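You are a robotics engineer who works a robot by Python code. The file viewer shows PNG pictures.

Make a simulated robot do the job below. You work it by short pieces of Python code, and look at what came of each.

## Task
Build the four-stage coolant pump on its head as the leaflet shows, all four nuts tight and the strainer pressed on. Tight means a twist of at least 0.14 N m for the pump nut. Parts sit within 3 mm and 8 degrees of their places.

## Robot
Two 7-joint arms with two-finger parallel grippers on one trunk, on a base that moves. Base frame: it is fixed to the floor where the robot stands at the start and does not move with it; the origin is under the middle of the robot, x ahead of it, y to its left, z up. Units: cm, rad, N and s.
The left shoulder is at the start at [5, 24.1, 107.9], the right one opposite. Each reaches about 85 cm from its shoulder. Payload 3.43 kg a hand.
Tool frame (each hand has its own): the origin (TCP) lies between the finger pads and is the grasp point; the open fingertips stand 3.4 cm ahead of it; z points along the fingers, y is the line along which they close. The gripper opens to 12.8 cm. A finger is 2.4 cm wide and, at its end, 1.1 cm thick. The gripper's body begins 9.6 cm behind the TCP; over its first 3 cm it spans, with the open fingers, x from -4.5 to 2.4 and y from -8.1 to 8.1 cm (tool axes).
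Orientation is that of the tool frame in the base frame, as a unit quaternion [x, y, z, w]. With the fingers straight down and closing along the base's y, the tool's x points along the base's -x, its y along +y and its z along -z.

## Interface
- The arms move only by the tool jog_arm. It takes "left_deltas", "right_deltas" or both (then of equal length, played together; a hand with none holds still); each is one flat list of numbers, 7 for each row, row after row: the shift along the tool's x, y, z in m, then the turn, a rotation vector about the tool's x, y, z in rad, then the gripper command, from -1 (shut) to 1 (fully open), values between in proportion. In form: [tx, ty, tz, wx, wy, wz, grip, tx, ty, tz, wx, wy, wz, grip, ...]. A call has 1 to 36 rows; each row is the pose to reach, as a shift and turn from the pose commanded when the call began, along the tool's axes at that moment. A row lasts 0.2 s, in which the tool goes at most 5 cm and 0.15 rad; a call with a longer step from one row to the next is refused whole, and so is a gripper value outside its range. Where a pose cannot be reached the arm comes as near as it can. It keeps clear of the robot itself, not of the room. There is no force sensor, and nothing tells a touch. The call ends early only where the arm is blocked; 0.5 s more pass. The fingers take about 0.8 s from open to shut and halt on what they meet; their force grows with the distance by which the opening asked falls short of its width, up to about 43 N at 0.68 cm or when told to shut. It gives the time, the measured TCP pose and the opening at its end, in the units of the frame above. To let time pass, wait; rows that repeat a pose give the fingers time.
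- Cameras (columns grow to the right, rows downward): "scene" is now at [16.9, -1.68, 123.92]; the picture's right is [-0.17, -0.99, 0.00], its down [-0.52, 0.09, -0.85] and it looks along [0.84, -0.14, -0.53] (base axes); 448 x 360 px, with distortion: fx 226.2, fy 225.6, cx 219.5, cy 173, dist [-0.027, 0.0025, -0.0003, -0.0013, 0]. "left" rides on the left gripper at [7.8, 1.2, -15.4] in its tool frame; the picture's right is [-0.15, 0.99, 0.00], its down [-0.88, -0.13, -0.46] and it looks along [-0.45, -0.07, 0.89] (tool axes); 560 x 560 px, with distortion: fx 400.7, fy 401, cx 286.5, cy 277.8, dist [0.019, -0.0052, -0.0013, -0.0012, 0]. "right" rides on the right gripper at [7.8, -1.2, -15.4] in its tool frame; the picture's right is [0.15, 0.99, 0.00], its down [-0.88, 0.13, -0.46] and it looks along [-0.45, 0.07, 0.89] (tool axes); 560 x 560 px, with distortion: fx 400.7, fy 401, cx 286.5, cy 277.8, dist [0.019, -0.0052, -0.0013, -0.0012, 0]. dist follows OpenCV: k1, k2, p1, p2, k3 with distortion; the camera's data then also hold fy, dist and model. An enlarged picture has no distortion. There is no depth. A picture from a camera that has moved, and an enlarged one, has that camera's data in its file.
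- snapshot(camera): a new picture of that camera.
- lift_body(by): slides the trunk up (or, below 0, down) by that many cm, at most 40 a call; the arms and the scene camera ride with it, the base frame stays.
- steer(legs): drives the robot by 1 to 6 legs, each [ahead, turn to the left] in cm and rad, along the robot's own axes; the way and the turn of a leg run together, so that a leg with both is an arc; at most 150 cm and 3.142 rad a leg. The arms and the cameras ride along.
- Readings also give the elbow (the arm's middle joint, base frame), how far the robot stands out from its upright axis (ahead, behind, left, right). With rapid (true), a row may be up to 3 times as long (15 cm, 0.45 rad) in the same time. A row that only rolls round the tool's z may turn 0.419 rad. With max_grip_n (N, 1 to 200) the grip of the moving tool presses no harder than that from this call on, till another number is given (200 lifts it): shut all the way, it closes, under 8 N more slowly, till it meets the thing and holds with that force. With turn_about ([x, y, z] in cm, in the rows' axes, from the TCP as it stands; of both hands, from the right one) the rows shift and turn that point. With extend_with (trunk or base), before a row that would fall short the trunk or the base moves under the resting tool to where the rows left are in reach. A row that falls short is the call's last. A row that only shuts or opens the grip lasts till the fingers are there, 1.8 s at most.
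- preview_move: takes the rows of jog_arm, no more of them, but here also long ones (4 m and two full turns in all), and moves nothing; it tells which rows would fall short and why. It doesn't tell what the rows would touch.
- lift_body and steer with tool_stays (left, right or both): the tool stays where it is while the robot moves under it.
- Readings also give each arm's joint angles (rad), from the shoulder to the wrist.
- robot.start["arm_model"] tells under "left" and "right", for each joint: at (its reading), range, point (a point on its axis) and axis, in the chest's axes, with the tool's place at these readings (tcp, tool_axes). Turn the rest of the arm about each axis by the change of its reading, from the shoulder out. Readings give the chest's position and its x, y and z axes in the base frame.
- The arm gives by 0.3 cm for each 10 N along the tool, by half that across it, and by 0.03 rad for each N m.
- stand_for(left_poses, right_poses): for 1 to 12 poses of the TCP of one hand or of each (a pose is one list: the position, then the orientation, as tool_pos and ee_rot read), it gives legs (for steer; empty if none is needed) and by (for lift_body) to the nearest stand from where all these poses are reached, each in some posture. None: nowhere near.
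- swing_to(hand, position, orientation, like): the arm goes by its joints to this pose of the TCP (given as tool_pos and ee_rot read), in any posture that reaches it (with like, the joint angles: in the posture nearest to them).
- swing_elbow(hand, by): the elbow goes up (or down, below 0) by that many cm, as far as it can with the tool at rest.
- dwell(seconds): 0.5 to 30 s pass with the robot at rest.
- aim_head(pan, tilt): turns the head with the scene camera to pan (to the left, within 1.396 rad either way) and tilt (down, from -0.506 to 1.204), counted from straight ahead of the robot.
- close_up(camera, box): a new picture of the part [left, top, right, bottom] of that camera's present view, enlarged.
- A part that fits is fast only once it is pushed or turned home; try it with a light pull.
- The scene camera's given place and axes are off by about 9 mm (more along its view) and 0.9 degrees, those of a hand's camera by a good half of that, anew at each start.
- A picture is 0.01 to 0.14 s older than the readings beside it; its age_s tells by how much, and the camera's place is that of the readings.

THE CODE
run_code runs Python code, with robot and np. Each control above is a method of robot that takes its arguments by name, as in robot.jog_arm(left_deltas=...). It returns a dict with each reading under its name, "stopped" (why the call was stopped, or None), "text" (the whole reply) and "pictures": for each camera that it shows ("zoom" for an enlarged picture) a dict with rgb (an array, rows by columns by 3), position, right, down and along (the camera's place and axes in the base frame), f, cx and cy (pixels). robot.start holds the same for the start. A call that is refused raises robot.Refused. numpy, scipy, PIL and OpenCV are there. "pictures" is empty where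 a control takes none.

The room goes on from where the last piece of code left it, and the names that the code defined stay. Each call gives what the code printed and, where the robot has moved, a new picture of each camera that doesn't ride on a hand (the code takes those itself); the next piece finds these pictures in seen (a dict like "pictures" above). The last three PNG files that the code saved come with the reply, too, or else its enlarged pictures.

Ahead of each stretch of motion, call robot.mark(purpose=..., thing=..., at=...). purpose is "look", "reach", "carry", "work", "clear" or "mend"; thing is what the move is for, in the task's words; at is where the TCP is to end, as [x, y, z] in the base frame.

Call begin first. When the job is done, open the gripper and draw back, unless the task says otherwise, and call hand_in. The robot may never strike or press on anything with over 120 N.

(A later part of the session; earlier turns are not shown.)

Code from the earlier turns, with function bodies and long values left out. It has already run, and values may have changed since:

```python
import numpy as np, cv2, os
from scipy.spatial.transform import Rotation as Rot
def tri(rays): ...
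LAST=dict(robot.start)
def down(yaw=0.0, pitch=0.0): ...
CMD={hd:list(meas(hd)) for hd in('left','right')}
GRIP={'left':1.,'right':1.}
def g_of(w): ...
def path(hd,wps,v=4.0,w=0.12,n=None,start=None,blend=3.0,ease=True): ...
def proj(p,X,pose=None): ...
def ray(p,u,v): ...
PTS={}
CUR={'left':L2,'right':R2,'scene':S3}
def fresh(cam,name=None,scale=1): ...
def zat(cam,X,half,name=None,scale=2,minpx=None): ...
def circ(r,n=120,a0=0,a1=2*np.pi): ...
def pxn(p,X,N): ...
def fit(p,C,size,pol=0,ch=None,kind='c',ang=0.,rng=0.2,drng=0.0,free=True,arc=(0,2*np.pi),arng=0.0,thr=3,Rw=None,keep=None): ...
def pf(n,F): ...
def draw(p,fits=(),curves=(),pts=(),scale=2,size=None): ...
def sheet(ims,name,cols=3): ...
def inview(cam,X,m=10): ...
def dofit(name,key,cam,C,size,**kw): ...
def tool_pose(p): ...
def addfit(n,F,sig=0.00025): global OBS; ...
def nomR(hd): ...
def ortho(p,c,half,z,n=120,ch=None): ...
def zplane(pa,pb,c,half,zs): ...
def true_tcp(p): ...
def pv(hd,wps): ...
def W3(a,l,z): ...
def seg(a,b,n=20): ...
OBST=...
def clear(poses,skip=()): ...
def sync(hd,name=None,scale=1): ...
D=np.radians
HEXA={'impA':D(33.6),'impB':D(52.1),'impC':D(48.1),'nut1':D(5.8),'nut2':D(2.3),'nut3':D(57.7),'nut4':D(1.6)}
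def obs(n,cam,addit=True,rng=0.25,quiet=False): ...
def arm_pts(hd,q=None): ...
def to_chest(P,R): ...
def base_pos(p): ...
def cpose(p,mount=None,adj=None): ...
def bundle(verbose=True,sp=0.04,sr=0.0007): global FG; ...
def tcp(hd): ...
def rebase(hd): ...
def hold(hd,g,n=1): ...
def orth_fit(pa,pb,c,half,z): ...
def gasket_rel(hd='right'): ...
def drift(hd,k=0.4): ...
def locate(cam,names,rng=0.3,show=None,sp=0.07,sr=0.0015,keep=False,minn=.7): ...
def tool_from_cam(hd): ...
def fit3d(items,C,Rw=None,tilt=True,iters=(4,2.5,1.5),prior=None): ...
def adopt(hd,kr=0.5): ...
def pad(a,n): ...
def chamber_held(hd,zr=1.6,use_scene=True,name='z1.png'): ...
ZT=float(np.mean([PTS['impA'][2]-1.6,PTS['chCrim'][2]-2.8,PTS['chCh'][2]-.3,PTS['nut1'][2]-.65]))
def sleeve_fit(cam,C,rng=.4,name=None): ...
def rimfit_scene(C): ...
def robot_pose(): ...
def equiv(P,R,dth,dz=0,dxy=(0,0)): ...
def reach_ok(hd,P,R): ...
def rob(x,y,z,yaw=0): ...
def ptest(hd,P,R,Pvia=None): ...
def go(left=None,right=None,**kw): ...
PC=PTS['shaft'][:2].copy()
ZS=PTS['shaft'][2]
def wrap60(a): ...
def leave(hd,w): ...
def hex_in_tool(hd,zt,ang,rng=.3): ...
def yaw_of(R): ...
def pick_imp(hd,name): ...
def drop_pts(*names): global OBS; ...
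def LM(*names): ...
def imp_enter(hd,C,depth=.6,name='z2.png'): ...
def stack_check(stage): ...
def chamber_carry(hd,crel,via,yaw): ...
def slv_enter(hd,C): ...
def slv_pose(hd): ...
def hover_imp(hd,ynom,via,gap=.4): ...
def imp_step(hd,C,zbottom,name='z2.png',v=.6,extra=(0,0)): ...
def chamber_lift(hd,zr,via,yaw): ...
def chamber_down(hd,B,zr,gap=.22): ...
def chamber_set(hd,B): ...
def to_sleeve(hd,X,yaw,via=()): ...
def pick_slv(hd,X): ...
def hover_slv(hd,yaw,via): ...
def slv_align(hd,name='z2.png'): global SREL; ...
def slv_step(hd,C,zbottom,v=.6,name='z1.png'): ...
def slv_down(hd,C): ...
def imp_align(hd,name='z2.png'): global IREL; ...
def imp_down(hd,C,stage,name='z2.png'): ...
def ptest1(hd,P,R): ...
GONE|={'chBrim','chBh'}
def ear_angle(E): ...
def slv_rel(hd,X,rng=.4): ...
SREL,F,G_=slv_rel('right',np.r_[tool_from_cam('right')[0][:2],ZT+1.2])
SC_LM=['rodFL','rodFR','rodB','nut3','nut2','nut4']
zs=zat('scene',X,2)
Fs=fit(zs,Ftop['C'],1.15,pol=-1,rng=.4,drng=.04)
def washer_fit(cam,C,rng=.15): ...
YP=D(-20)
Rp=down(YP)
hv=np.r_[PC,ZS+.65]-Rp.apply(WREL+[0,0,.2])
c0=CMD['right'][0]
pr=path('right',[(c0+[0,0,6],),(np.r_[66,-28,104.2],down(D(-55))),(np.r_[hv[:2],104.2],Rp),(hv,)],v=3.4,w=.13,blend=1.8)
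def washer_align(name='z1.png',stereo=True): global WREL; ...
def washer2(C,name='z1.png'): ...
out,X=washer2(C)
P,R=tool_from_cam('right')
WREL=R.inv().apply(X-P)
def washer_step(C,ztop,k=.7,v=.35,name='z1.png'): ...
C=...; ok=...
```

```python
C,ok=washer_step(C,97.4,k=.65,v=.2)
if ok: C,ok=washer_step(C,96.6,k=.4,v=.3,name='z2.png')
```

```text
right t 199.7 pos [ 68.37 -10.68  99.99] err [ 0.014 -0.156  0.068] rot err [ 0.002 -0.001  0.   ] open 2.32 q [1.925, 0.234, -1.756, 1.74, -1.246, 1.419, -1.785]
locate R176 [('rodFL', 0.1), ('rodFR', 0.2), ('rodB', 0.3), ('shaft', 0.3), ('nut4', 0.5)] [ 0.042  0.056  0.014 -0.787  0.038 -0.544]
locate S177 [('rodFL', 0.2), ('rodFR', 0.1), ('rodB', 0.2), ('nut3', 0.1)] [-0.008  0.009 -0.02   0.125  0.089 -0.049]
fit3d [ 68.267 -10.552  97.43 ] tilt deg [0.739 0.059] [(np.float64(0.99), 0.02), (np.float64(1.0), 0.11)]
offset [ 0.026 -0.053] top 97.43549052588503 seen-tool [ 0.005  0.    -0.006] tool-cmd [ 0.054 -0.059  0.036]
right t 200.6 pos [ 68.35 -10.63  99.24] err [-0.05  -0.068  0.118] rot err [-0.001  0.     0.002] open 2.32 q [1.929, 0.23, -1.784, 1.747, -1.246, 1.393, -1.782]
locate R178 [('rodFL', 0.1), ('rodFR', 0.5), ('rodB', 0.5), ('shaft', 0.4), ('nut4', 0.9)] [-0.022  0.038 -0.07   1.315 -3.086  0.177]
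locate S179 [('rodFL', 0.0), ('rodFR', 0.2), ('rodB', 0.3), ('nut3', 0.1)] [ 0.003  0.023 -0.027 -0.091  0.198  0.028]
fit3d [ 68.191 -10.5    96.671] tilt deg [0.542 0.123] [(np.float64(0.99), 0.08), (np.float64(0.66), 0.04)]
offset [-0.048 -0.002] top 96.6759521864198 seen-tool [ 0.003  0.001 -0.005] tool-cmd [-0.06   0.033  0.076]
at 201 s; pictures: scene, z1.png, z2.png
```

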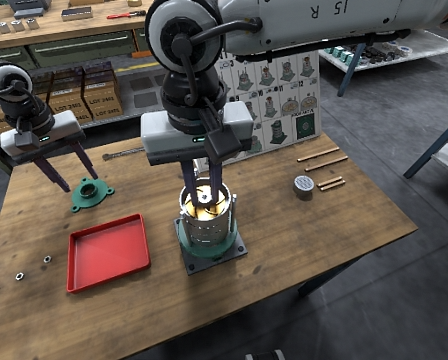

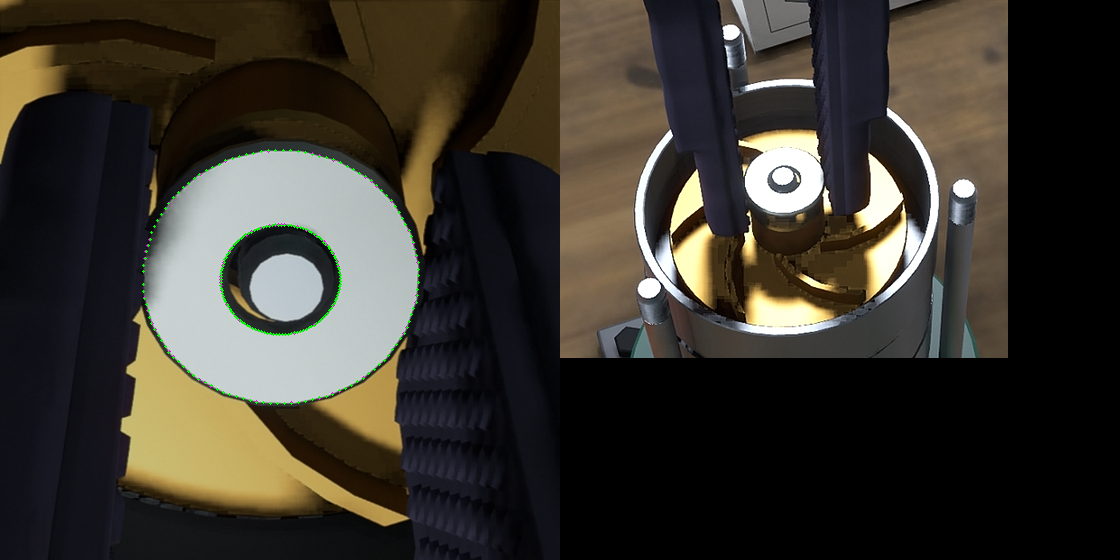

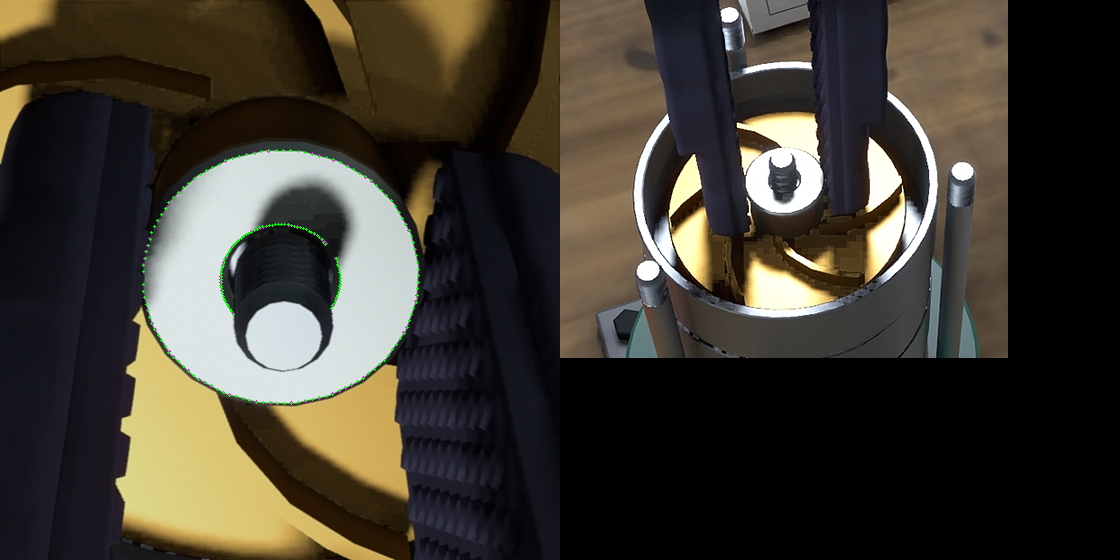

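```python
OBST['stack']=np.concatenate([circ(4.5,36)[0]+np.r_[PC,z] for z in np.arange(86,96.5,1.3)])
def ypath(hd,wps,v=3.6,w=.3,blend=2.,start=None):
    """like path(), but waypoints give an unwrapped yaw; keeps the fingers straight down"""
    p0,R0=(CMD[hd] if start is None else start[:2]); y0=YAW[hd]; out=[]; P=[np.array(p0)]; Y=[y0]; G=[GRIP[hd] if start is None else start[2]]; W=[]
    for q in wps:
        y=q[1] if len(q)>1 and q[1] is not None else Y[-1]; g=q[2] if len(q)>2 and q[2] is not None else G[-1]; n=int(abs(y-Y[-1])//2.5)+1
        for k in range(1,n+1): s=k/n; W.append((P[-1]*(1-s)+np.array(q[0])*s,down(Y[-1]*(1-s)+y*s),G[-1]*(1-s)+g*s))
        P.append(np.array(q[0],float)); Y.append(y); G.append(g)
    return path(hd,W,v=v,w=w,blend=blend,start=start),Y[-1]
adopt('right'); YAW={'right':yaw_of(CMD['right'][1]),'left':yaw_of(CMD['left'][1])}
p0,st=leave('right',3.2); c0=st[0]; X=PTS['nut4']; YN=HEXA['nut4']-D(210)
pp,y=ypath('right',[(np.r_[c0[:2],103.6],YAW['right']-D(25),g_of(3.0)),(np.r_[X[:2],103.6],YN+D(15),g_of(2.7)),(np.r_[X[:2],99],YN),(np.r_[X[:2],84.6],)],start=st)
pr=p0+pp; print(len(pr),clear(pr))
robot.mark(purpose='reach',thing='pump nut',at=[float(X[0]),float(X[1]),83.5])
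r=go(right=pr,rapid=True,minclear=0.8); YAW['right']=y; fresh('right'); fresh('scene'); print(drift('right'))
F=obs('nut4','right',addit=False,rng=.4); P,R=tool_from_cam('right'); print(R.inv().apply(F['C']-P))
locate('scene',LM(*SC_LM,'shaft')); zs=zat('scene',np.r_[PC,96.6],1.5); Fs=fit(zs,np.r_[PC,96.6],1.137,pol=0,rng=.2); pf('washer',Fs)
sheet([draw(F['p'],scale=1),draw(zs,[Fs],scale=1)],'z1.png')
```

```text
19 {'board': (1.2, 'upper', 18), 'rods': (1.51, 'fing-', 0), 'hood': (42.72, 'upper', 3), 'stack': (0.66, 'fing+', 0)}
Traceback (most recent call last):
  File "code103", line 16, in <module>
    r=go(right=pr,rapid=True,minclear=0.8); YAW['right']=y; fresh('right'); fresh('scene'); print(drift('right'))
  File "code52", line 5, in go
    if not t.startswith('every'): raise RuntimeError('preview: '+t)
                                  ^^^^^^^^^^^^^^^^^^^^^^^^^^^^^^^^^
RuntimeError: preview: right hand would fall short: row 14, 15, 16, 17, 18, 19 (row 14: joint 7 at its end (1 is at the shoulder); short by 1.2 cm and 2.147 rad; another posture of the arm reaches the last pose; with extend_with the robot looks for a place from which the rows are in reach)
at 201 s; pictures: scene
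```

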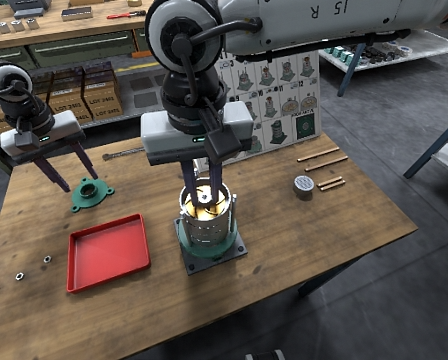

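```python
def to_rows(hd,poses):
    p0,R0=CMD[hd]; out=[]; prev=np.zeros(3)
    for p,R,g in poses:
        w=(R0.inv()*R).as_rotvec(); a=np.linalg.norm(w)
        if np.linalg.norm(prev)>2.0:
            u=w/a if a>1e-6 else prev/np.linalg.norm(prev); w=min([u*(a+2*np.pi*k) for k in(-2,-1,0,1)],key=lambda x:np.linalg.norm(x-prev))
        prev=w; out+=list(R0.inv().apply(np.array(p)-p0)/100)+list(w)+[float(g)]
    return [float(x) for x in out]
print(np.array(to_rows('right',pr)).reshape(-1,7)[:,3:6].round(2).T)
r=go(right=pr,rapid=True,minclear=0.6); YAW['right']=y; fresh('right'); fresh('scene'); print(drift('right'))
F=obs('nut4','right',addit=False,rng=.4); P,R=tool_from_cam('right'); print(R.inv().apply(F['C']-P))
locate('scene',LM(*SC_LM,'shaft')); zs=zat('scene',np.r_[PC,96.6],1.5); Fs=fit(zs,np.r_[PC,96.6],1.137,pol=0,rng=.2); pf('washer',Fs)
sheet([draw(F['p'],scale=1),draw(zs,[Fs],scale=1)],'z1.png')
```

```text
[[ 0.    0.    0.    0.    0.    0.   -0.   -0.   -0.   -0.   -0.   -0.   -0.   -0.   -0.   -0.   -0.   -0.   -0.  ]
 [ 0.    0.   -0.   -0.   -0.   -0.   -0.   -0.   -0.   -0.   -0.   -0.   -0.   -0.   -0.   -0.   -0.   -0.   -0.  ]
 [ 0.    0.    0.15  0.44  0.74  1.03  1.33  1.62  1.91  2.21  2.5   2.8   3.07  3.27  3.29  3.29  3.29  3.29  3.29]]
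right t 205.1 pos [ 76.69 -20.69  84.65] err [ 0.066 -0.168  0.05 ] rot err [-0.006  0.001  0.   ] open 2.72 q [1.785, 0.136, -2.225, 1.326, -1.166, 1.047, 1.063]
(array([ 0.001, -0.154, -0.021]), array([-0.006,  0.   ,  0.001]))
nut4      R180 [ 76.617 -20.509  80.623] size 1.234 ang 1.8 n 0.69 rms 0.27
[-0.113 -0.156  3.969]
locate S181 [('rodFL', 0.1), ('rodFR', 0.2), ('rodB', 0.4), ('nut3', 0.1)] [-0.006  0.009 -0.013  0.109  0.149  0.09 ]
washer    S181 [ 68.219 -10.506  96.6  ] size 1.136 ang 0.0 n 0.98 rms 0.31
at 205 s; pictures: scene, z1.png
```

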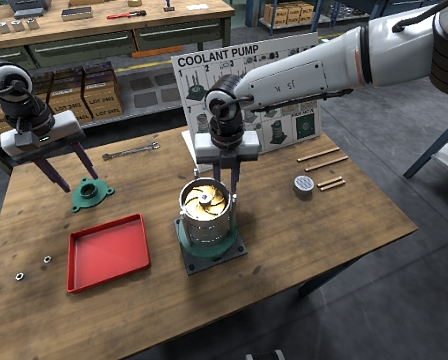

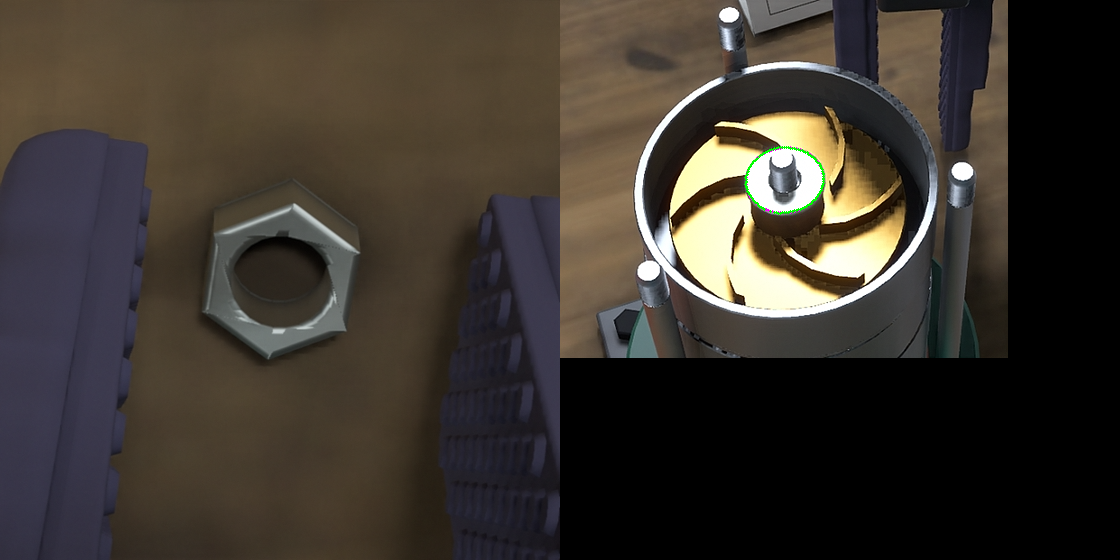

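```python
def nut_fit(cam,C,ang,rng=.2,arng=.1):
    z=zat(cam,C,1.3); F=fit(z,C,1.25,kind='h',pol=-1,rng=rng,ang=ang,arng=arng,thr=1.5); Fh=fit(z,F['C'],.43,pol=1,rng=.05,drng=.04,thr=1.5); pf('hex',F); pf('bore',Fh); return F,Fh
adopt('right'); c0,R_=CMD['right']; t=np.r_[F['C'][:2],ZT+.12+3.39]
go(right=path('right',[(np.r_[t[:2],t[2]+.6],),(t,)],v=.6,ease=False,blend=0)); fresh('right'); drift('right',.3)
P,R=tool_from_cam('right'); F,Fh=nut_fit('right',np.r_[t[:2],80.65],HEXA['nut4'],.3); rel=R.inv().apply(F['C']-P); print(rel); im0=draw(F['p'],[F,Fh],scale=1)
assert abs(rel[1])<.4 and abs(rel[0])<.4
c0,R_=CMD['right']; t=c0+R_.apply([rel[0]*.6,rel[1]*.6,0]); go(right=[(t,R_,g_of(2.0))]+[(t,R_,g_of(.95))]*3); fresh('right')
P,R=tool_from_cam('right'); F,Fh=nut_fit('right',np.r_[t[:2],80.65],HEXA['nut4'],.3); NREL=R.inv().apply(F['C']-P); print(NREL); sheet([im0,draw(F['p'],[F,Fh],scale=1)],'z1.png'); GONE.add('nut4')
print(r['text'][r['text'].find('right joints'):][:80])
```

```text
right t 206.0 pos [ 76.7  -20.57  83.48] err [ 0.083 -0.061 -0.045] rot err [-0.003  0.    -0.001] open 2.72 q [1.766, 0.127, -2.232, 1.316, -1.176, 1.031, 1.068]
hex       R182 [ 76.656 -20.628  80.65 ] size 1.244 ang 1.7 n 0.46 rms 0.07
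bore      R182 [ 76.631 -20.608  80.65 ] size 0.433 ang 0.0 n 0.74 rms 0.34
[0.053 0.04  2.833]
right t 207.7 pos [ 76.74 -20.61  83.46] err [ 0.11  -0.052 -0.052] rot err [-0.002  0.    -0.   ] open 1.25 q [1.765, 0.129, -2.234, 1.318, -1.178, 1.028, 1.068]
hex       R183 [ 76.669 -20.543  80.65 ] size 1.234 ang 1.8 n 0.62 rms 0.28
bore      R183 [ 76.648 -20.546  80.65 ] size 0.436 ang 0.0 n 0.7 rms 0.40
[-0.017 -0.028  2.814]
right joints allow a turn about the tool's z of: [2.094, -4.014]
trunk travel le
at 208 s; pictures: scene, z1.png
```

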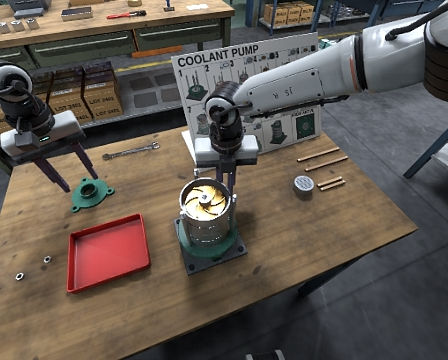

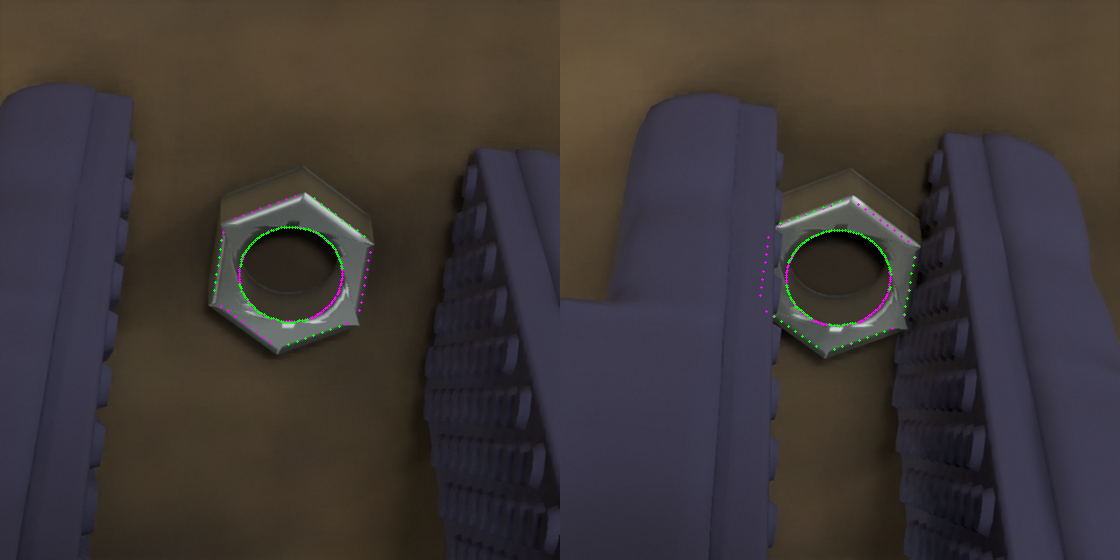

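```python
NREL=np.array([-.01,-.02,2.81]); YP=D(-16); Rp=down(YP); hv=np.r_[PC,ZS+.6]-Rp.apply(NREL+[0,0,.65]); c0=CMD['right'][0]
robot.mark(purpose='carry',thing='pump nut',at=[float(PC[0]),float(PC[1]),101.0])
pr,y=ypath('right',[(np.r_[c0[:2],99],),(np.r_[c0[:2],104.2],YAW['right']+D(25)),(np.r_[hv[:2],104.2],YP),(hv,)],blend=1.6); print(len(pr),clear(pr))
r=go(right=pr,rapid=True,minclear=.6); YAW['right']=y; fresh('right'); fresh('scene'); print(drift('right'))
def nut_stereo(hd,target,name='z1.png',lm=('rodFL','rodFR','rodB','shaft')):
    global NREL
    locate(hd,LM(*lm),minn=.7); locate('scene',LM(*SC_LM)); P,R=tool_from_cam(hd); C=P+R.apply(NREL); ang=yaw_of(R)+np.pi/2
    F,Fh=nut_fit(hd,C,ang,.1,0); Fs,Fsh=nut_fit('scene',C,ang,.2,0); Xs=[]
    for a,b in((F,Fs),(Fh,Fsh)):
        X,e=tri([ray(q['p'],*proj(q['p'],q['C'])[0]) for q in(a,b)]); print('stereo',X[:2]-target,X[2],e,'rel',R.inv().apply(X-P),'hand only',a['C'][:2]-target,C[2]); Xs.append(X)
    sheet([draw(F['p'],[F,Fh],scale=1),draw(Fs['p'],[Fs,Fsh],scale=2)[100:660,170:730]],name); return Xs,(F,Fh,Fs,Fsh)
Xs,FS=nut_stereo('right',PC)
```

```text
18 {'board': (1.48, 'upper', 0), 'rods': (0.8, 'fing-', 17), 'hood': (44.49, 'upper', 14), 'stack': (2.57, 'upper', 0)}
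right t 211.7 pos [ 68.19 -10.33 101.73] err [-0.042  0.147 -0.014] rot err [ 0.002 -0.    -0.004] open 1.25 q [1.862, 0.243, -1.634, 1.733, -1.29, 1.531, -1.824]
(array([-0.034,  0.157, -0.034]), array([ 0.003, -0.   , -0.003]))
locate R184 [('rodFL', 0.2), ('rodFR', 0.1)] [ 0.035  0.014  0.013  0.213 -0.347 -0.269]
locate S185 [('rodFL', 0.1), ('rodFR', 0.2), ('nut3', 0.0)] [ 0.001  0.006 -0.02   0.042  0.113  0.001]
hex       R184 [ 68.24  -10.295  98.919] size 1.179 ang 14.1 n 0.52 rms 0.16
bore      R184 [ 68.268 -10.316  98.919] size 0.471 ang 0.0 n 0.42 rms 0.46
hex       S185 [ 68.279 -10.304  98.919] size 1.219 ang 14.3 n 0.69 rms 0.42
bore      S185 [ 68.264 -10.357  98.919] size 0.458 ang 0.0 n 0.8 rms 0.44
stereo [-0.024  0.214] 99.00687384666642 [0.01, 0.01] rel [0.029 0.006 2.723] hand only [0.003 0.204] 98.91933958345875
stereo [-0.024  0.178] 99.01917270372572 [0.01, 0.01] rel [ 0.018 -0.029  2.71 ] hand only [0.032 0.183] 98.91933958345875
at 212 s; pictures: scene, z1.png
```

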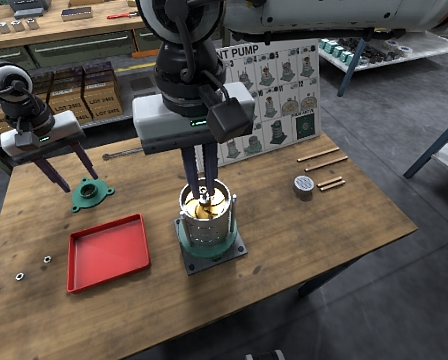

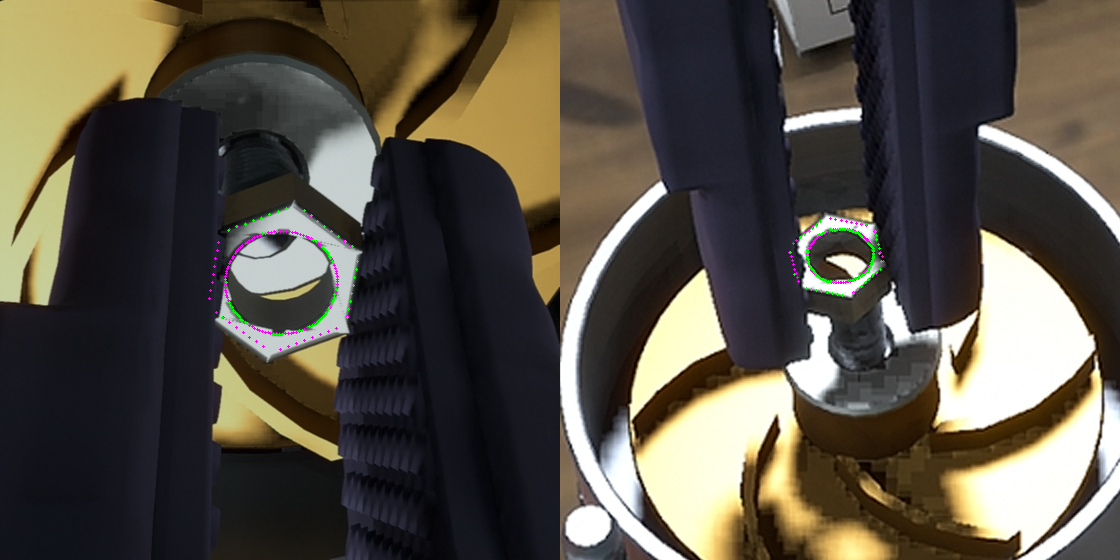

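```python
NREL=np.array([0.02,-0.02,2.72])
fresh('right','a.png'); fresh('scene','b.png',2)
print(LAST['text'])
Xs,FS=nut_stereo('right',PC)
print(tool_from_cam('right'), CMD['right'])
```

```text
t: 211.7
left_tool_pos: [95.47, 10.09, 88.43]
left_ee_rot: [-0.033, 0.999, 0.0, -0.002]
left_opening: 5.64
left_joint angles: [1.681, 0.74, -1.927, 1.321, -1.419, 1.323, -2.087]
left_elbow: [77.61, 33.46, 118.99]
right_tool_pos: [68.19, -10.33, 101.73]
right_ee_rot: [0.141, 0.99, 0.001, 0.0]
right_opening: 1.25
right_joint angles: [1.862, 0.243, -1.634, 1.733, -1.29, 1.531, -1.824]
right_elbow: [51.05, -35.29, 125.94]
right joints allow a turn about the tool's z of: [5.585, -1.222]
trunk travel left (down, up): [-34.3, 5.8]
robot x, y, heading: [32.45, 6.35, -0.437]
stands out: [60.2, 28.0, 50.6, 34.6]
chest position: [32.9, 6.19, 117.26]
chest axes: [[0.9047, -0.4261, -0.0001], [0.4261, 0.9047, 0.0], [0.0001, 0.0, 1.0]]
head pan, tilt: [-0.122, 0.88]
locate R186 [('rodFL', 0.2), ('rodFR', 0.1)] [ 0.035  0.014  0.013  0.214 -0.347 -0.27 ]
locate S187 [('rodFL', 0.1), ('rodFR', 0.2), ('nut3', 0.0)] [ 0.001  0.007 -0.02   0.041  0.112  0.001]
hex       R186 [ 68.212 -10.325  99.009] size 1.239 ang 14.0 n 0.65 rms 0.16
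bore      R186 [ 68.233 -10.31   99.009] size 0.469 ang 0.0 n 0.38 rms 0.41
hex       S187 [ 68.226 -10.279  99.009] size 1.221 ang 14.3 n 0.69 rms 0.40
bore      S187 [ 68.206 -10.331  99.009] size 0.454 ang 0.0 n 0.8 rms 0.47
stereo [0.033 0.182] 98.91561877141329 [0.02, 0.02] rel [-0.035 -0.01   2.814] hand only [-0.025  0.175] 99.0093936638806
stereo [-0.023  0.18 ] 99.02091637299073 [0.02, 0.02] rel [ 0.018 -0.027  2.708] hand only [-0.003  0.189] 99.0093936638806
(array([ 68.237, -10.308, 101.729]), Rotation.from_matrix(array([[-0.961,  0.277,  0.001],
                            [ 0.277,  0.961,  0.003],
                            [ 0.   ,  0.003, -1.   ]]))) [array([ 68.219, -10.415, 101.73 ]), Rotation.from_matrix(array([[-0.961,  0.277,  0.   ],
                            [ 0.277,  0.961,  0.001],
                            [ 0.   ,  0.001, -1.   ]]))]
at 212 s; pictures: a.png, b.png, z1.png
```

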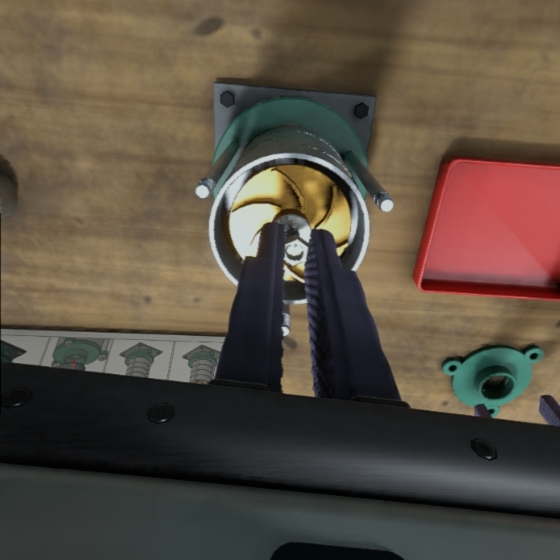

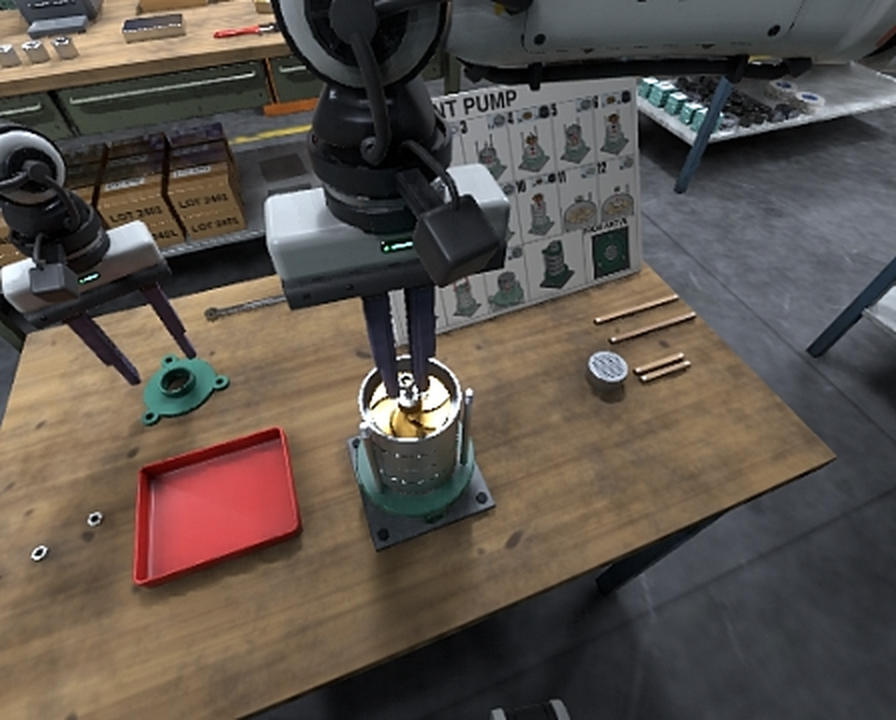

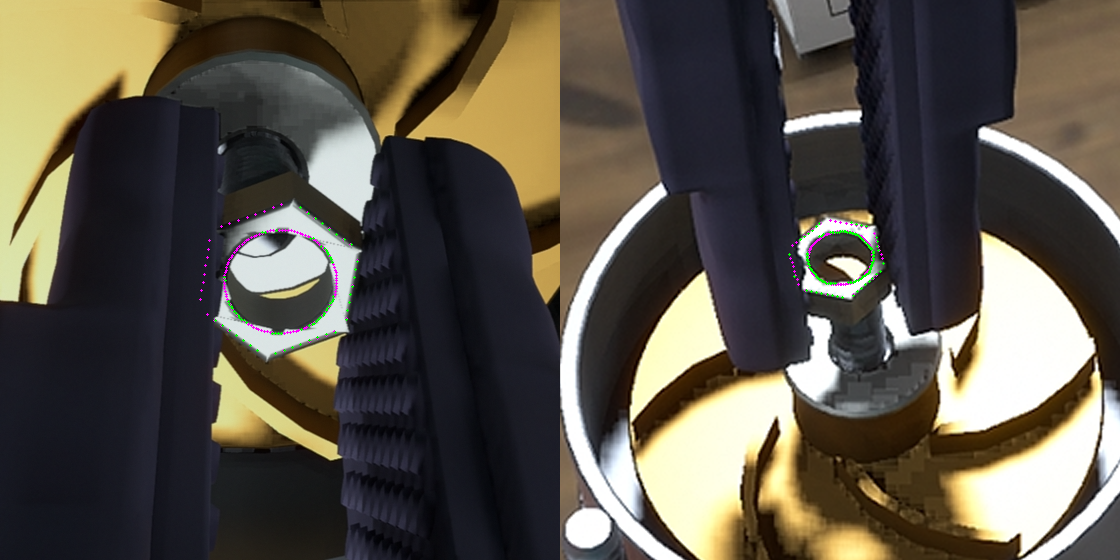

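```python
adopt('right')
P,R=CMD['right']; off=np.array([-0.01,0.18])
tgt=np.r_[P[:2]-0.8*off,P[2]-0.5]
robot.mark(purpose='carry',thing='pump nut',at=[float(x) for x in tgt])
ps=[(P*(1-s)+tgt*s,Rot.from_rotvec((down(YAW['right'])*R.inv()).as_rotvec()*s)*R,GRIP['right']) for s in (.6,1)]
go(right=ps,minclear=-9)
fresh('right'); fresh('scene')
Xs,FS=nut_stereo('right',PC)
print(tool_from_cam('right'), CMD['right'])
```

```text
right t 212.5 pos [ 68.29 -10.59 101.24] err [ 0.045 -0.138  0.011] rot err [ 0.    -0.    -0.004] open 1.25 q [1.854, 0.248, -1.641, 1.737, -1.299, 1.525, -1.826]
locate R188 [('rodFL', 0.3), ('rodFR', 0.8), ('rodB', 0.5)] [ 0.016  0.062 -0.036  0.61  -0.604 -1.035]
locate S189 [('rodFL', 0.1), ('rodFR', 0.2), ('nut3', 0.0)] [ 0.003  0.011 -0.022  0.108  0.109  0.026]
hex       R188 [ 68.245 -10.55   98.544] size 1.239 ang 13.9 n 0.65 rms 0.16
bore      R188 [ 68.281 -10.535  98.544] size 0.460 ang 0.0 n 0.42 rms 0.43
hex       S189 [ 68.26  -10.499  98.544] size 1.230 ang 13.3 n 0.77 rms 0.39
bore      S189 [ 68.231 -10.552  98.544] size 0.456 ang 0.0 n 0.71 rms 0.44
stereo [ 0.074 -0.043] 98.43470245995923 [0.02, 0.02] rel [-0.043 -0.007  2.829] hand only [ 0.009 -0.051] 98.54413689730913
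stereo [ 0.038 -0.051] 98.51177114075271 [0.02, 0.02] rel [-0.01  -0.025  2.752] hand only [ 0.044 -0.036] 98.54413689730913
(array([ 68.276, -10.529, 101.264]), Rotation.from_matrix(array([[-0.96 ,  0.28 , -0.002],
                            [ 0.28 ,  0.96 ,  0.002],
                            [ 0.002,  0.001, -1.   ]]))) [array([ 68.245, -10.452, 101.229]), Rotation.from_matrix(array([[-0.961,  0.276, -0.   ],
                            [ 0.276,  0.961, -0.   ],
                            [-0.   , -0.   , -1.   ]]))]
at 213 s; pictures: scene, z1.png
```

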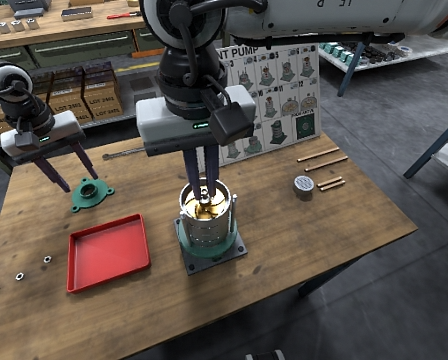

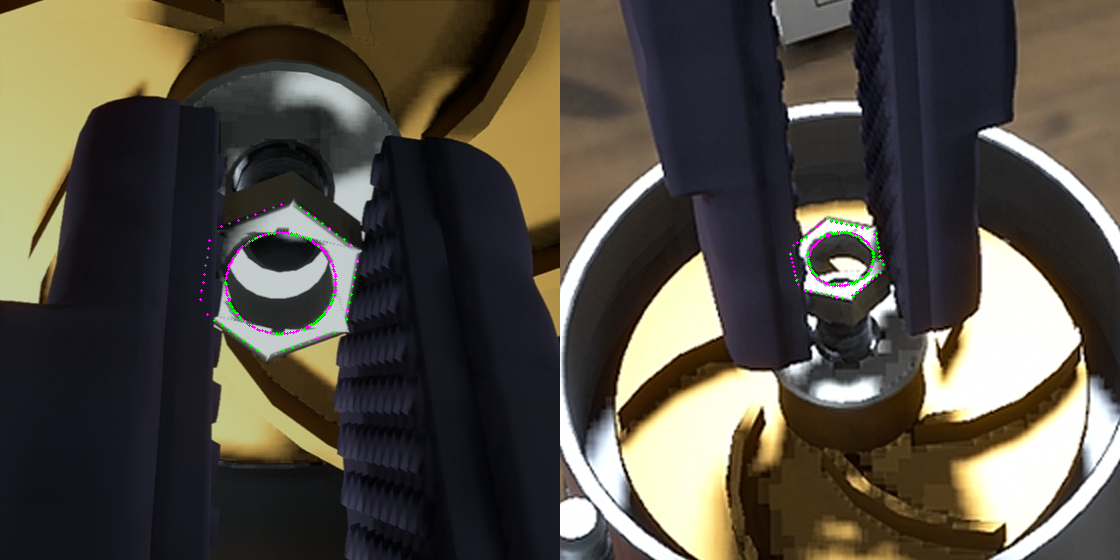

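```python
a=zat('right',PTS['rodFR']-[0,0,1],1.6); b=zat('right',PTS['rodFL']-[0,0,1],1.6); c=zat('scene',PTS['rodFR']-[0,0,1],1.6); d=zat('scene',np.r_[PC,97.3],1.6)
from PIL import Image
def im(z,s=560): return np.array(Image.fromarray(z['rgb']).resize((s,int(s*z['rgb'].shape[0]/z['rgb'].shape[1])),Image.LANCZOS))
def ticks(z,C,zs,r=.4,s=560):
    I=im(z,s).copy(); k=s/z['rgb'].shape[1]
    import cv2
    for zz in zs:
        X,N=circ(r,40); uv=proj(z,X+np.r_[C[:2],zz])*k
        for u,v in uv[::2]: cv2.circle(I,(int(round(u)),int(round(v))),1,(255,0,255),-1)
    return I
Image.fromarray(np.hstack([ticks(a,PTS['rodFR'],[98.33,97.83,97.33,96.83,96.33]),im(a)])).save('z1.png')
Image.fromarray(np.hstack([im(b),im(c,697)[:560,:560]])).save('z2.png')
```

```text
Traceback (most recent call last):
  File "code111", line 12, in <module>
    Image.fromarray(np.hstack([im(b),im(c,697)[:560,:560]])).save('z2.png')
                    ~~~~~~~~~^^^^^^^^^^^^^^^^^^^^^^^^^^^^^^
ValueError: all the input array dimensions except for the concatenation axis must match exactly, but along dimension 0, the array at index 0 has size 560 and the array at index 1 has size 556
at 213 s; pictures: z1.png
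```

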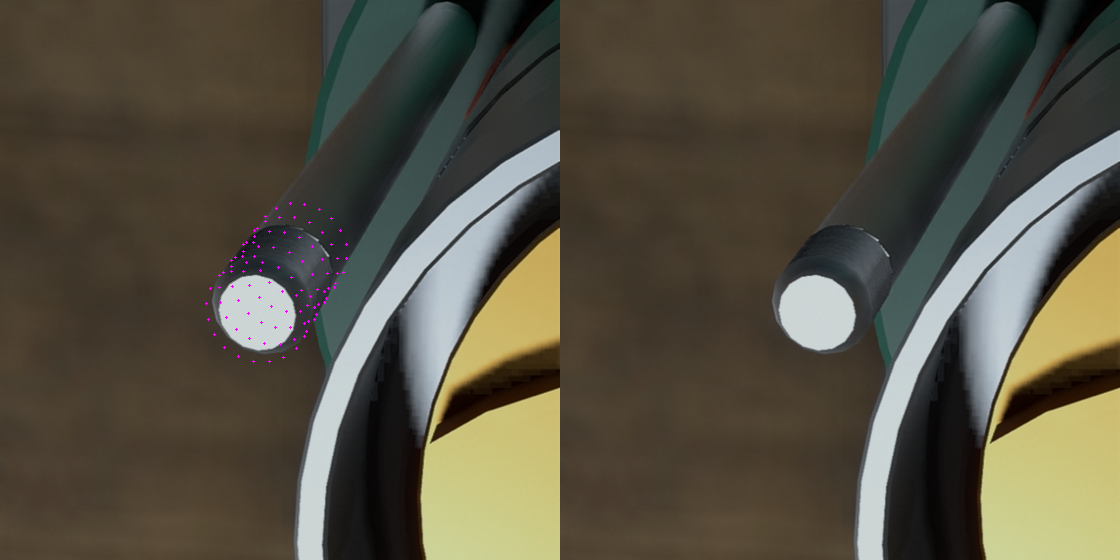

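```python
P,R=CMD['right']
tgt=P+[-0.01,0.01,-0.42]
robot.mark(purpose='carry',thing='pump nut',at=[float(x) for x in tgt])
go(right=[(P*.5+tgt*.5,R,GRIP['right']),(tgt,R,GRIP['right'])],minclear=-9)
fresh('right'); fresh('scene')
Xs,FS=nut_stereo('right',PC)
print(tool_from_cam('right'), CMD['right'])
```

```text
right t 213.2 pos [ 68.13 -10.49 100.83] err [-0.105 -0.048  0.021] rot err [ 0.    -0.    -0.004] open 1.25 q [1.848, 0.246, -1.646, 1.738, -1.307, 1.518, -1.822]
locate R190 [('rodFL', 0.1), ('rodFR', 0.2), ('rodB', 0.2)] [ 0.135  0.018 -0.001  0.22  -0.557 -0.226]
locate S191 [('rodFL', 0.1), ('rodFR', 0.1), ('nut3', 0.0)] [-0.001  0.012 -0.022  0.096  0.176 -0.021]
hex       R190 [ 68.252 -10.471  98.123] size 1.239 ang 13.9 n 0.65 rms 0.15
bore      R190 [ 68.273 -10.456  98.123] size 0.469 ang 0.0 n 0.42 rms 0.46
hex       S191 [ 68.271 -10.416  98.123] size 1.231 ang 13.9 n 0.77 rms 0.35
bore      S191 [ 68.238 -10.451  98.123] size 0.467 ang 0.0 n 0.84 rms 0.38
stereo [0.088 0.037] 98.0037753293446 [0.02, 0.02] rel [-0.049 -0.004  2.839] hand only [0.015 0.029] 98.12262429121728
stereo [0.057 0.034] 98.05220810021044 [0.01, 0.01] rel [-0.02  -0.016  2.79 ] hand only [0.037 0.043] 98.12262429121728
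(array([ 68.278, -10.453, 100.843]), Rotation.from_matrix(array([[-0.96 ,  0.28 ,  0.   ],
                            [ 0.28 ,  0.96 ,  0.003],
                            [ 0.001,  0.003, -1.   ]]))) [array([ 68.235, -10.442, 100.809]), Rotation.from_matrix(array([[-0.961,  0.276, -0.   ],
                            [ 0.276,  0.961, -0.   ],
                            [-0.   , -0.   , -1.   ]]))]
at 213 s; pictures: scene, z1.png
```

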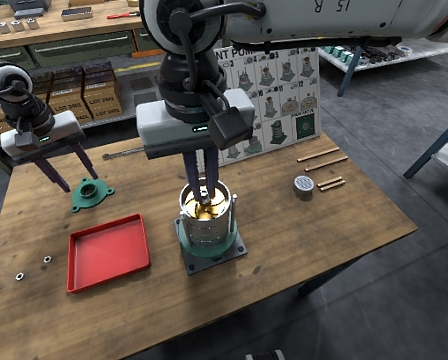

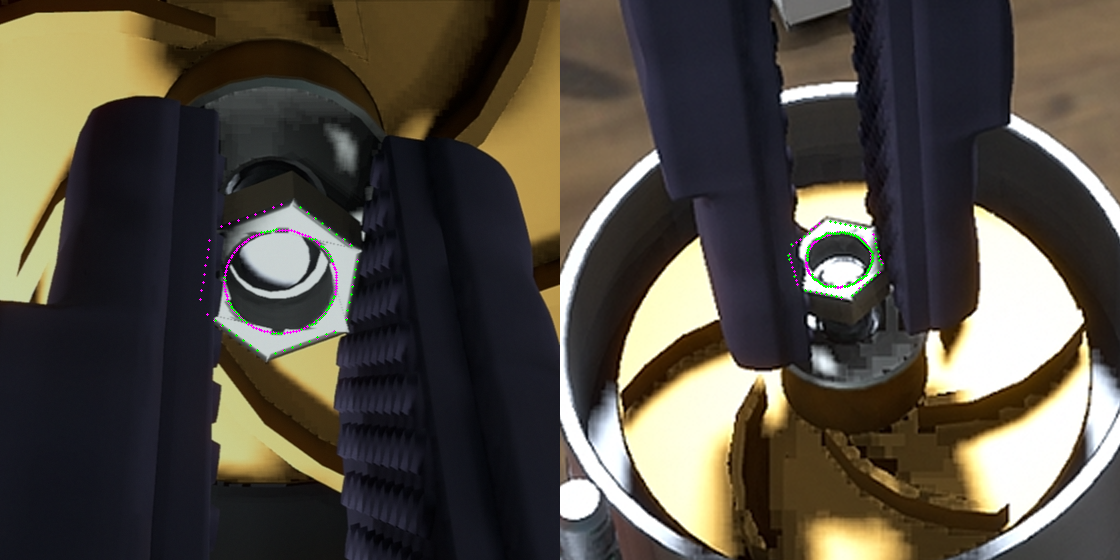

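```python
def turn_rows(P,y0,y1,z0,z1,g,step=.39,ease=True):
    n=int(np.ceil(abs(y1-y0)/step))
    return [(np.r_[P[:2],z0+(z1-z0)*k/n],down(y0+(y1-y0)*k/n),g) for k in range(1,n+1)]
P,R=CMD['right']; y0=YAW['right']; y1=y0-D(265)
robot.mark(purpose='work',thing='pump nut',at=[float(P[0]),float(P[1]),float(P[2]-.25)])
ps=[(P+[0,0,-.08],down(y0-.1),GRIP['right'])]+turn_rows(P,y0-.1,y1,P[2]-.1,P[2]-.25,GRIP['right'],step=.33)
print(len(ps), clear(ps))
try:
    r=go(right=ps,minclear=-9)
except robot.Refused as e:
    print('refused',e); r=go(right=ps,minclear=-9,rapid=True)
YAW['right']=y1
fresh('right'); fresh('scene')
Xs,FS=nut_stereo('right',PC)
print(tool_from_cam('right'), CMD['right'])
```

```text
15 {'board': (15.47, 'upper', 8), 'rods': (0.41, 'fing+', 9), 'hood': (41.42, 'upper', 2), 'stack': (1.87, 'fing-', 10)}
right t 216.6 pos [ 68.24 -10.54 100.57] err [ 0.005 -0.098  0.011] rot err [ 0.001 -0.004  0.001] open 1.25 q [2.356, 0.051, -2.218, 1.745, -0.756, 1.028, 2.506]
locate R192 [('rodFR', 0.2), ('rodB', 0.3), ('shaft', 0.2)] [ 0.019  0.015 -0.081 -0.105 -0.233  0.448]
locate S193 [('rodFL', 0.1), ('rodFR', 0.0), ('nut3', 0.1)] [-0.007  0.016 -0.014  0.138  0.151 -0.16 ]
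hex       R192 [ 68.249 -10.549  97.739] size 1.246 ang 49.4 n 0.42 rms 0.12
bore      R192 [ 68.245 -10.54   97.739] size 0.454 ang 0.0 n 0.52 rms 0.43
hex       S193 [ 68.301 -10.701  97.739] size 1.250 ang 49.0 n 0 rms 9.00
bore      S193 [ 68.168 -10.707  97.739] size 0.397 ang 0.0 n 0.29 rms 0.34
stereo [-0.009 -0.14 ] 97.89760429078157 [0.03, 0.03] rel [ 0.14  -0.039  2.562] hand only [ 0.013 -0.05 ] 97.73905152094257
stereo [-0.051 -0.138] 97.82756834228732 [0.08, 0.08] rel [0.146 0.002 2.631] hand only [ 0.009 -0.041] 97.73905152094257
(array([ 68.204, -10.493, 100.459]), Rotation.from_matrix(array([[-0.191, -0.982,  0.004],
                            [-0.982,  0.191, -0.001],
                            [-0.   , -0.004, -1.   ]]))) [array([ 68.235, -10.442, 100.559]), Rotation.from_matrix(array([[-0.191, -0.982,  0.   ],
                            [-0.982,  0.191, -0.   ],
                            [ 0.   ,  0.   , -1.   ]]))]
at 217 s; pictures: scene, z1.png
```

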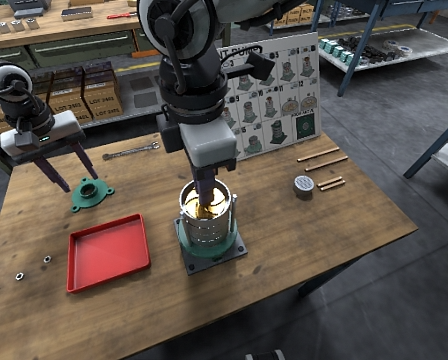

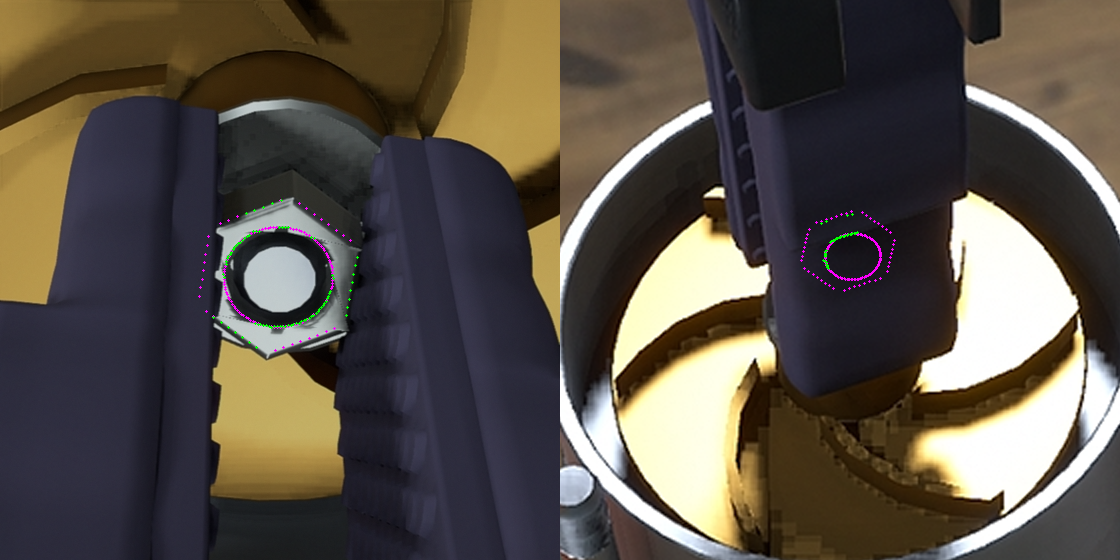

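```python
print(LAST['text'])
P,R=CMD['right']; y0=YAW['right']; y1=y0+D(300); go_=g_of(2.2)
robot.mark(purpose='work',thing='pump nut',at=[float(P[0]),float(P[1]),float(P[2])])
ps=[(P,R,go_)]+turn_rows(P,y0,y1,P[2],P[2],go_,step=.41)
r=go(right=ps,minclear=-9)
YAW['right']=y1
fresh('right'); fresh('scene')
def nut_look(hd,axis,ztip,zguess,ang,lm=('rodFL','rodFR','rodB'),name='z1.png',sc=True):
    locate(hd,LM(*lm),minn=.7)
    z=zat(hd,np.r_[axis,ztip-.2],1.4)
    Ft=fit(z,np.r_[axis,ztip],.299,pol=-1,rng=.2); pf('tip',Ft)
    F=fit(z,np.r_[Ft['C'][:2],zguess],1.25,kind='h',pol=-1,rng=.2,ang=ang,arng=.3,thr=1.5); pf('hex',F)
    o,Rc=cpose(z); d=(np.r_[Ft['C'][:2],zguess]-o); h=d[:2]/abs(d[2]); e=F['C'][:2]-Ft['C'][:2]
    dz=(e@h)/(h@h); side=np.cross(np.r_[h/np.linalg.norm(h),0],np.r_[e,0])[2]
    print('nut top z %.3f (tip %+.3f) side %.3f hex ang %.1f'%(zguess+dz,zguess+dz-ztip,side,np.degrees(wrap60(F['ang']))), 'tool',tool_from_cam(hd)[0], 'yaw',np.degrees(yaw_of(tool_from_cam(hd)[1])))
    ims=[draw(z,[Ft,F],scale=1)]
    if sc:
        zs=zat('scene',np.r_[axis,ztip-.2],1.4); ims.append(draw(zs,[],scale=2)[100:660,170:730])
    sheet(ims,name); return zguess+dz,F['ang'],Ft
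zt,an,Ft=nut_look('right',PC,ZS,97.68,y1+np.pi/2)
```

```text
t: 216.6
left_tool_pos: [95.48, 10.1, 88.41]
left_ee_rot: [-0.033, 0.999, 0.0, -0.002]
left_opening: 5.64
left_joint angles: [1.682, 0.74, -1.925, 1.321, -1.417, 1.325, -2.087]
left_elbow: [77.61, 33.46, 118.99]
right_tool_pos: [68.24, -10.54, 100.57]
right_ee_rot: [-0.636, 0.771, -0.001, 0.002]
right_opening: 1.25
right_joint angles: [2.356, 0.051, -2.218, 1.745, -0.756, 1.028, 2.506]
right_elbow: [47.85, -27.31, 138.09]
right joints allow a turn about the tool's z of: [0.873, -5.76]
trunk travel left (down, up): [-34.3, 5.8]
robot x, y, heading: [32.45, 6.35, -0.437]
stands out: [60.2, 28.0, 50.6, 30.5]
chest position: [32.75, 6.25, 117.21]
chest axes: [[0.9047, -0.4261, -0.0001], [0.4261, 0.9047, 0.0], [0.0001, 0.0, 1.0]]
head pan, tilt: [-0.122, 0.88]
right t 220.3 pos [ 68.32 -10.67 100.47] err [ 0.085 -0.228 -0.089] rot err [-0.002  0.002  0.002] open 2.21 q [1.806, 0.246, -1.614, 1.738, -1.342, 1.552, -2.431]
locate R194 [('rodFL', 0.2), ('rodFR', 0.2)] [-0.004  0.073  0.024  0.507 -0.003  0.712]
tip       R194 [ 68.232 -10.5    97.684] size 0.300 ang 0.0 n 0.95 rms 0.24
hex       R194 [ 68.235 -10.497  97.68 ] size 1.221 ang 49.2 n 0.83 rms 0.42
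nut top z 97.689 (tip +0.005) side 0.001 hex ang -10.8 tool [ 68.262 -10.504 100.525] yaw 19.11010075438386
at 220 s; pictures: scene, z1.png
```

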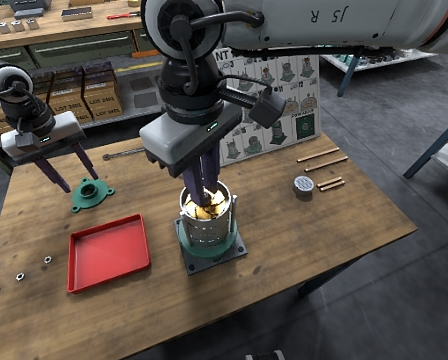

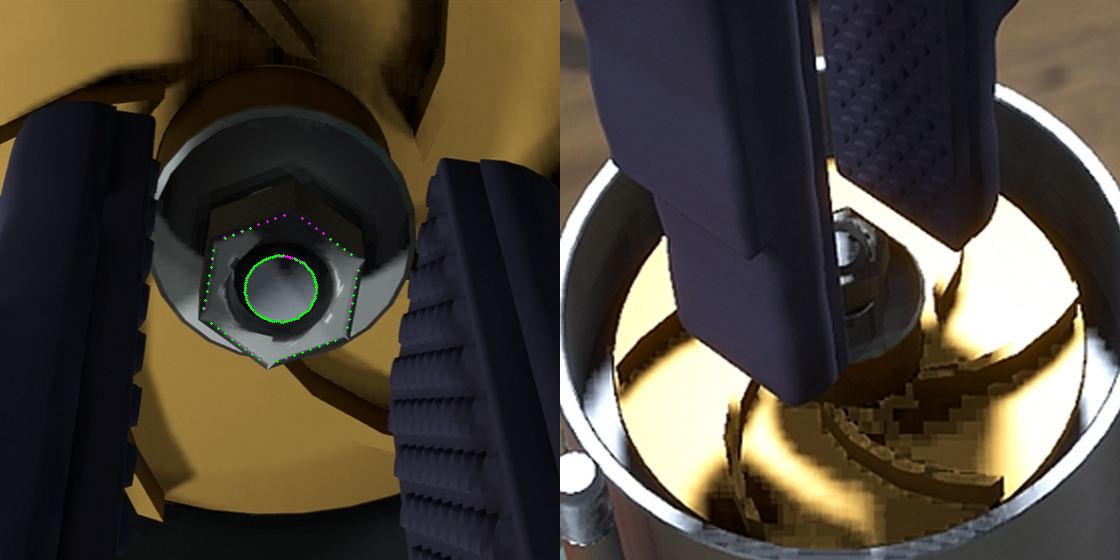

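```python
def cycle(hd,axisP,z0,z1,y0,turn,back,gc,gopen,zback=None,nclose=1):
    """close, turn clockwise while sinking, open, wind back"""
    ps=[(np.r_[axisP[:2],z0],down(y0),gc)]*nclose+turn_rows(axisP,y0,y0-turn,z0,z1,gc,step=.41)
    y=y0-turn
    if back:
        ps+=[(np.r_[axisP[:2],z1],down(y),gopen)]+turn_rows(axisP,y,y+back,z1,z1 if zback is None else zback,gopen,step=.41); y+=back
    return ps,y
P,R=CMD['right']
ps,y=cycle('right',P,P[2],P[2]-.12,YAW['right'],D(300),D(300),g_of(.95),g_of(2.2))
print(len(ps))
r=go(right=ps,minclear=-9); YAW['right']=y
fresh('right'); fresh('scene')
zt,an,Ft=nut_look('right',PC,ZS,97.55,y+np.pi/2)
```

```text
28
right t 227.2 pos [ 68.31 -10.6  100.47] err [ 0.075 -0.158  0.031] rot err [0.002 0.    0.004] open 2.21 q [1.791, 0.251, -1.6, 1.74, -1.354, 1.557, -2.433]
locate R196 [('rodFL', 0.4), ('rodFR', 0.4)] [ 0.01   0.027 -0.077  0.07   0.049 -0.909]
tip       R196 [ 68.236 -10.496  97.684] size 0.300 ang 0.0 n 0.88 rms 0.25
hex       R196 [ 68.249 -10.487  97.55 ] size 1.224 ang 48.8 n 0.79 rms 0.36
nut top z 97.586 (tip -0.097) side 0.001 hex ang -11.2 tool [ 68.303 -10.552 100.382] yaw 19.213972890805543
at 227 s; pictures: scene, z1.png
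```

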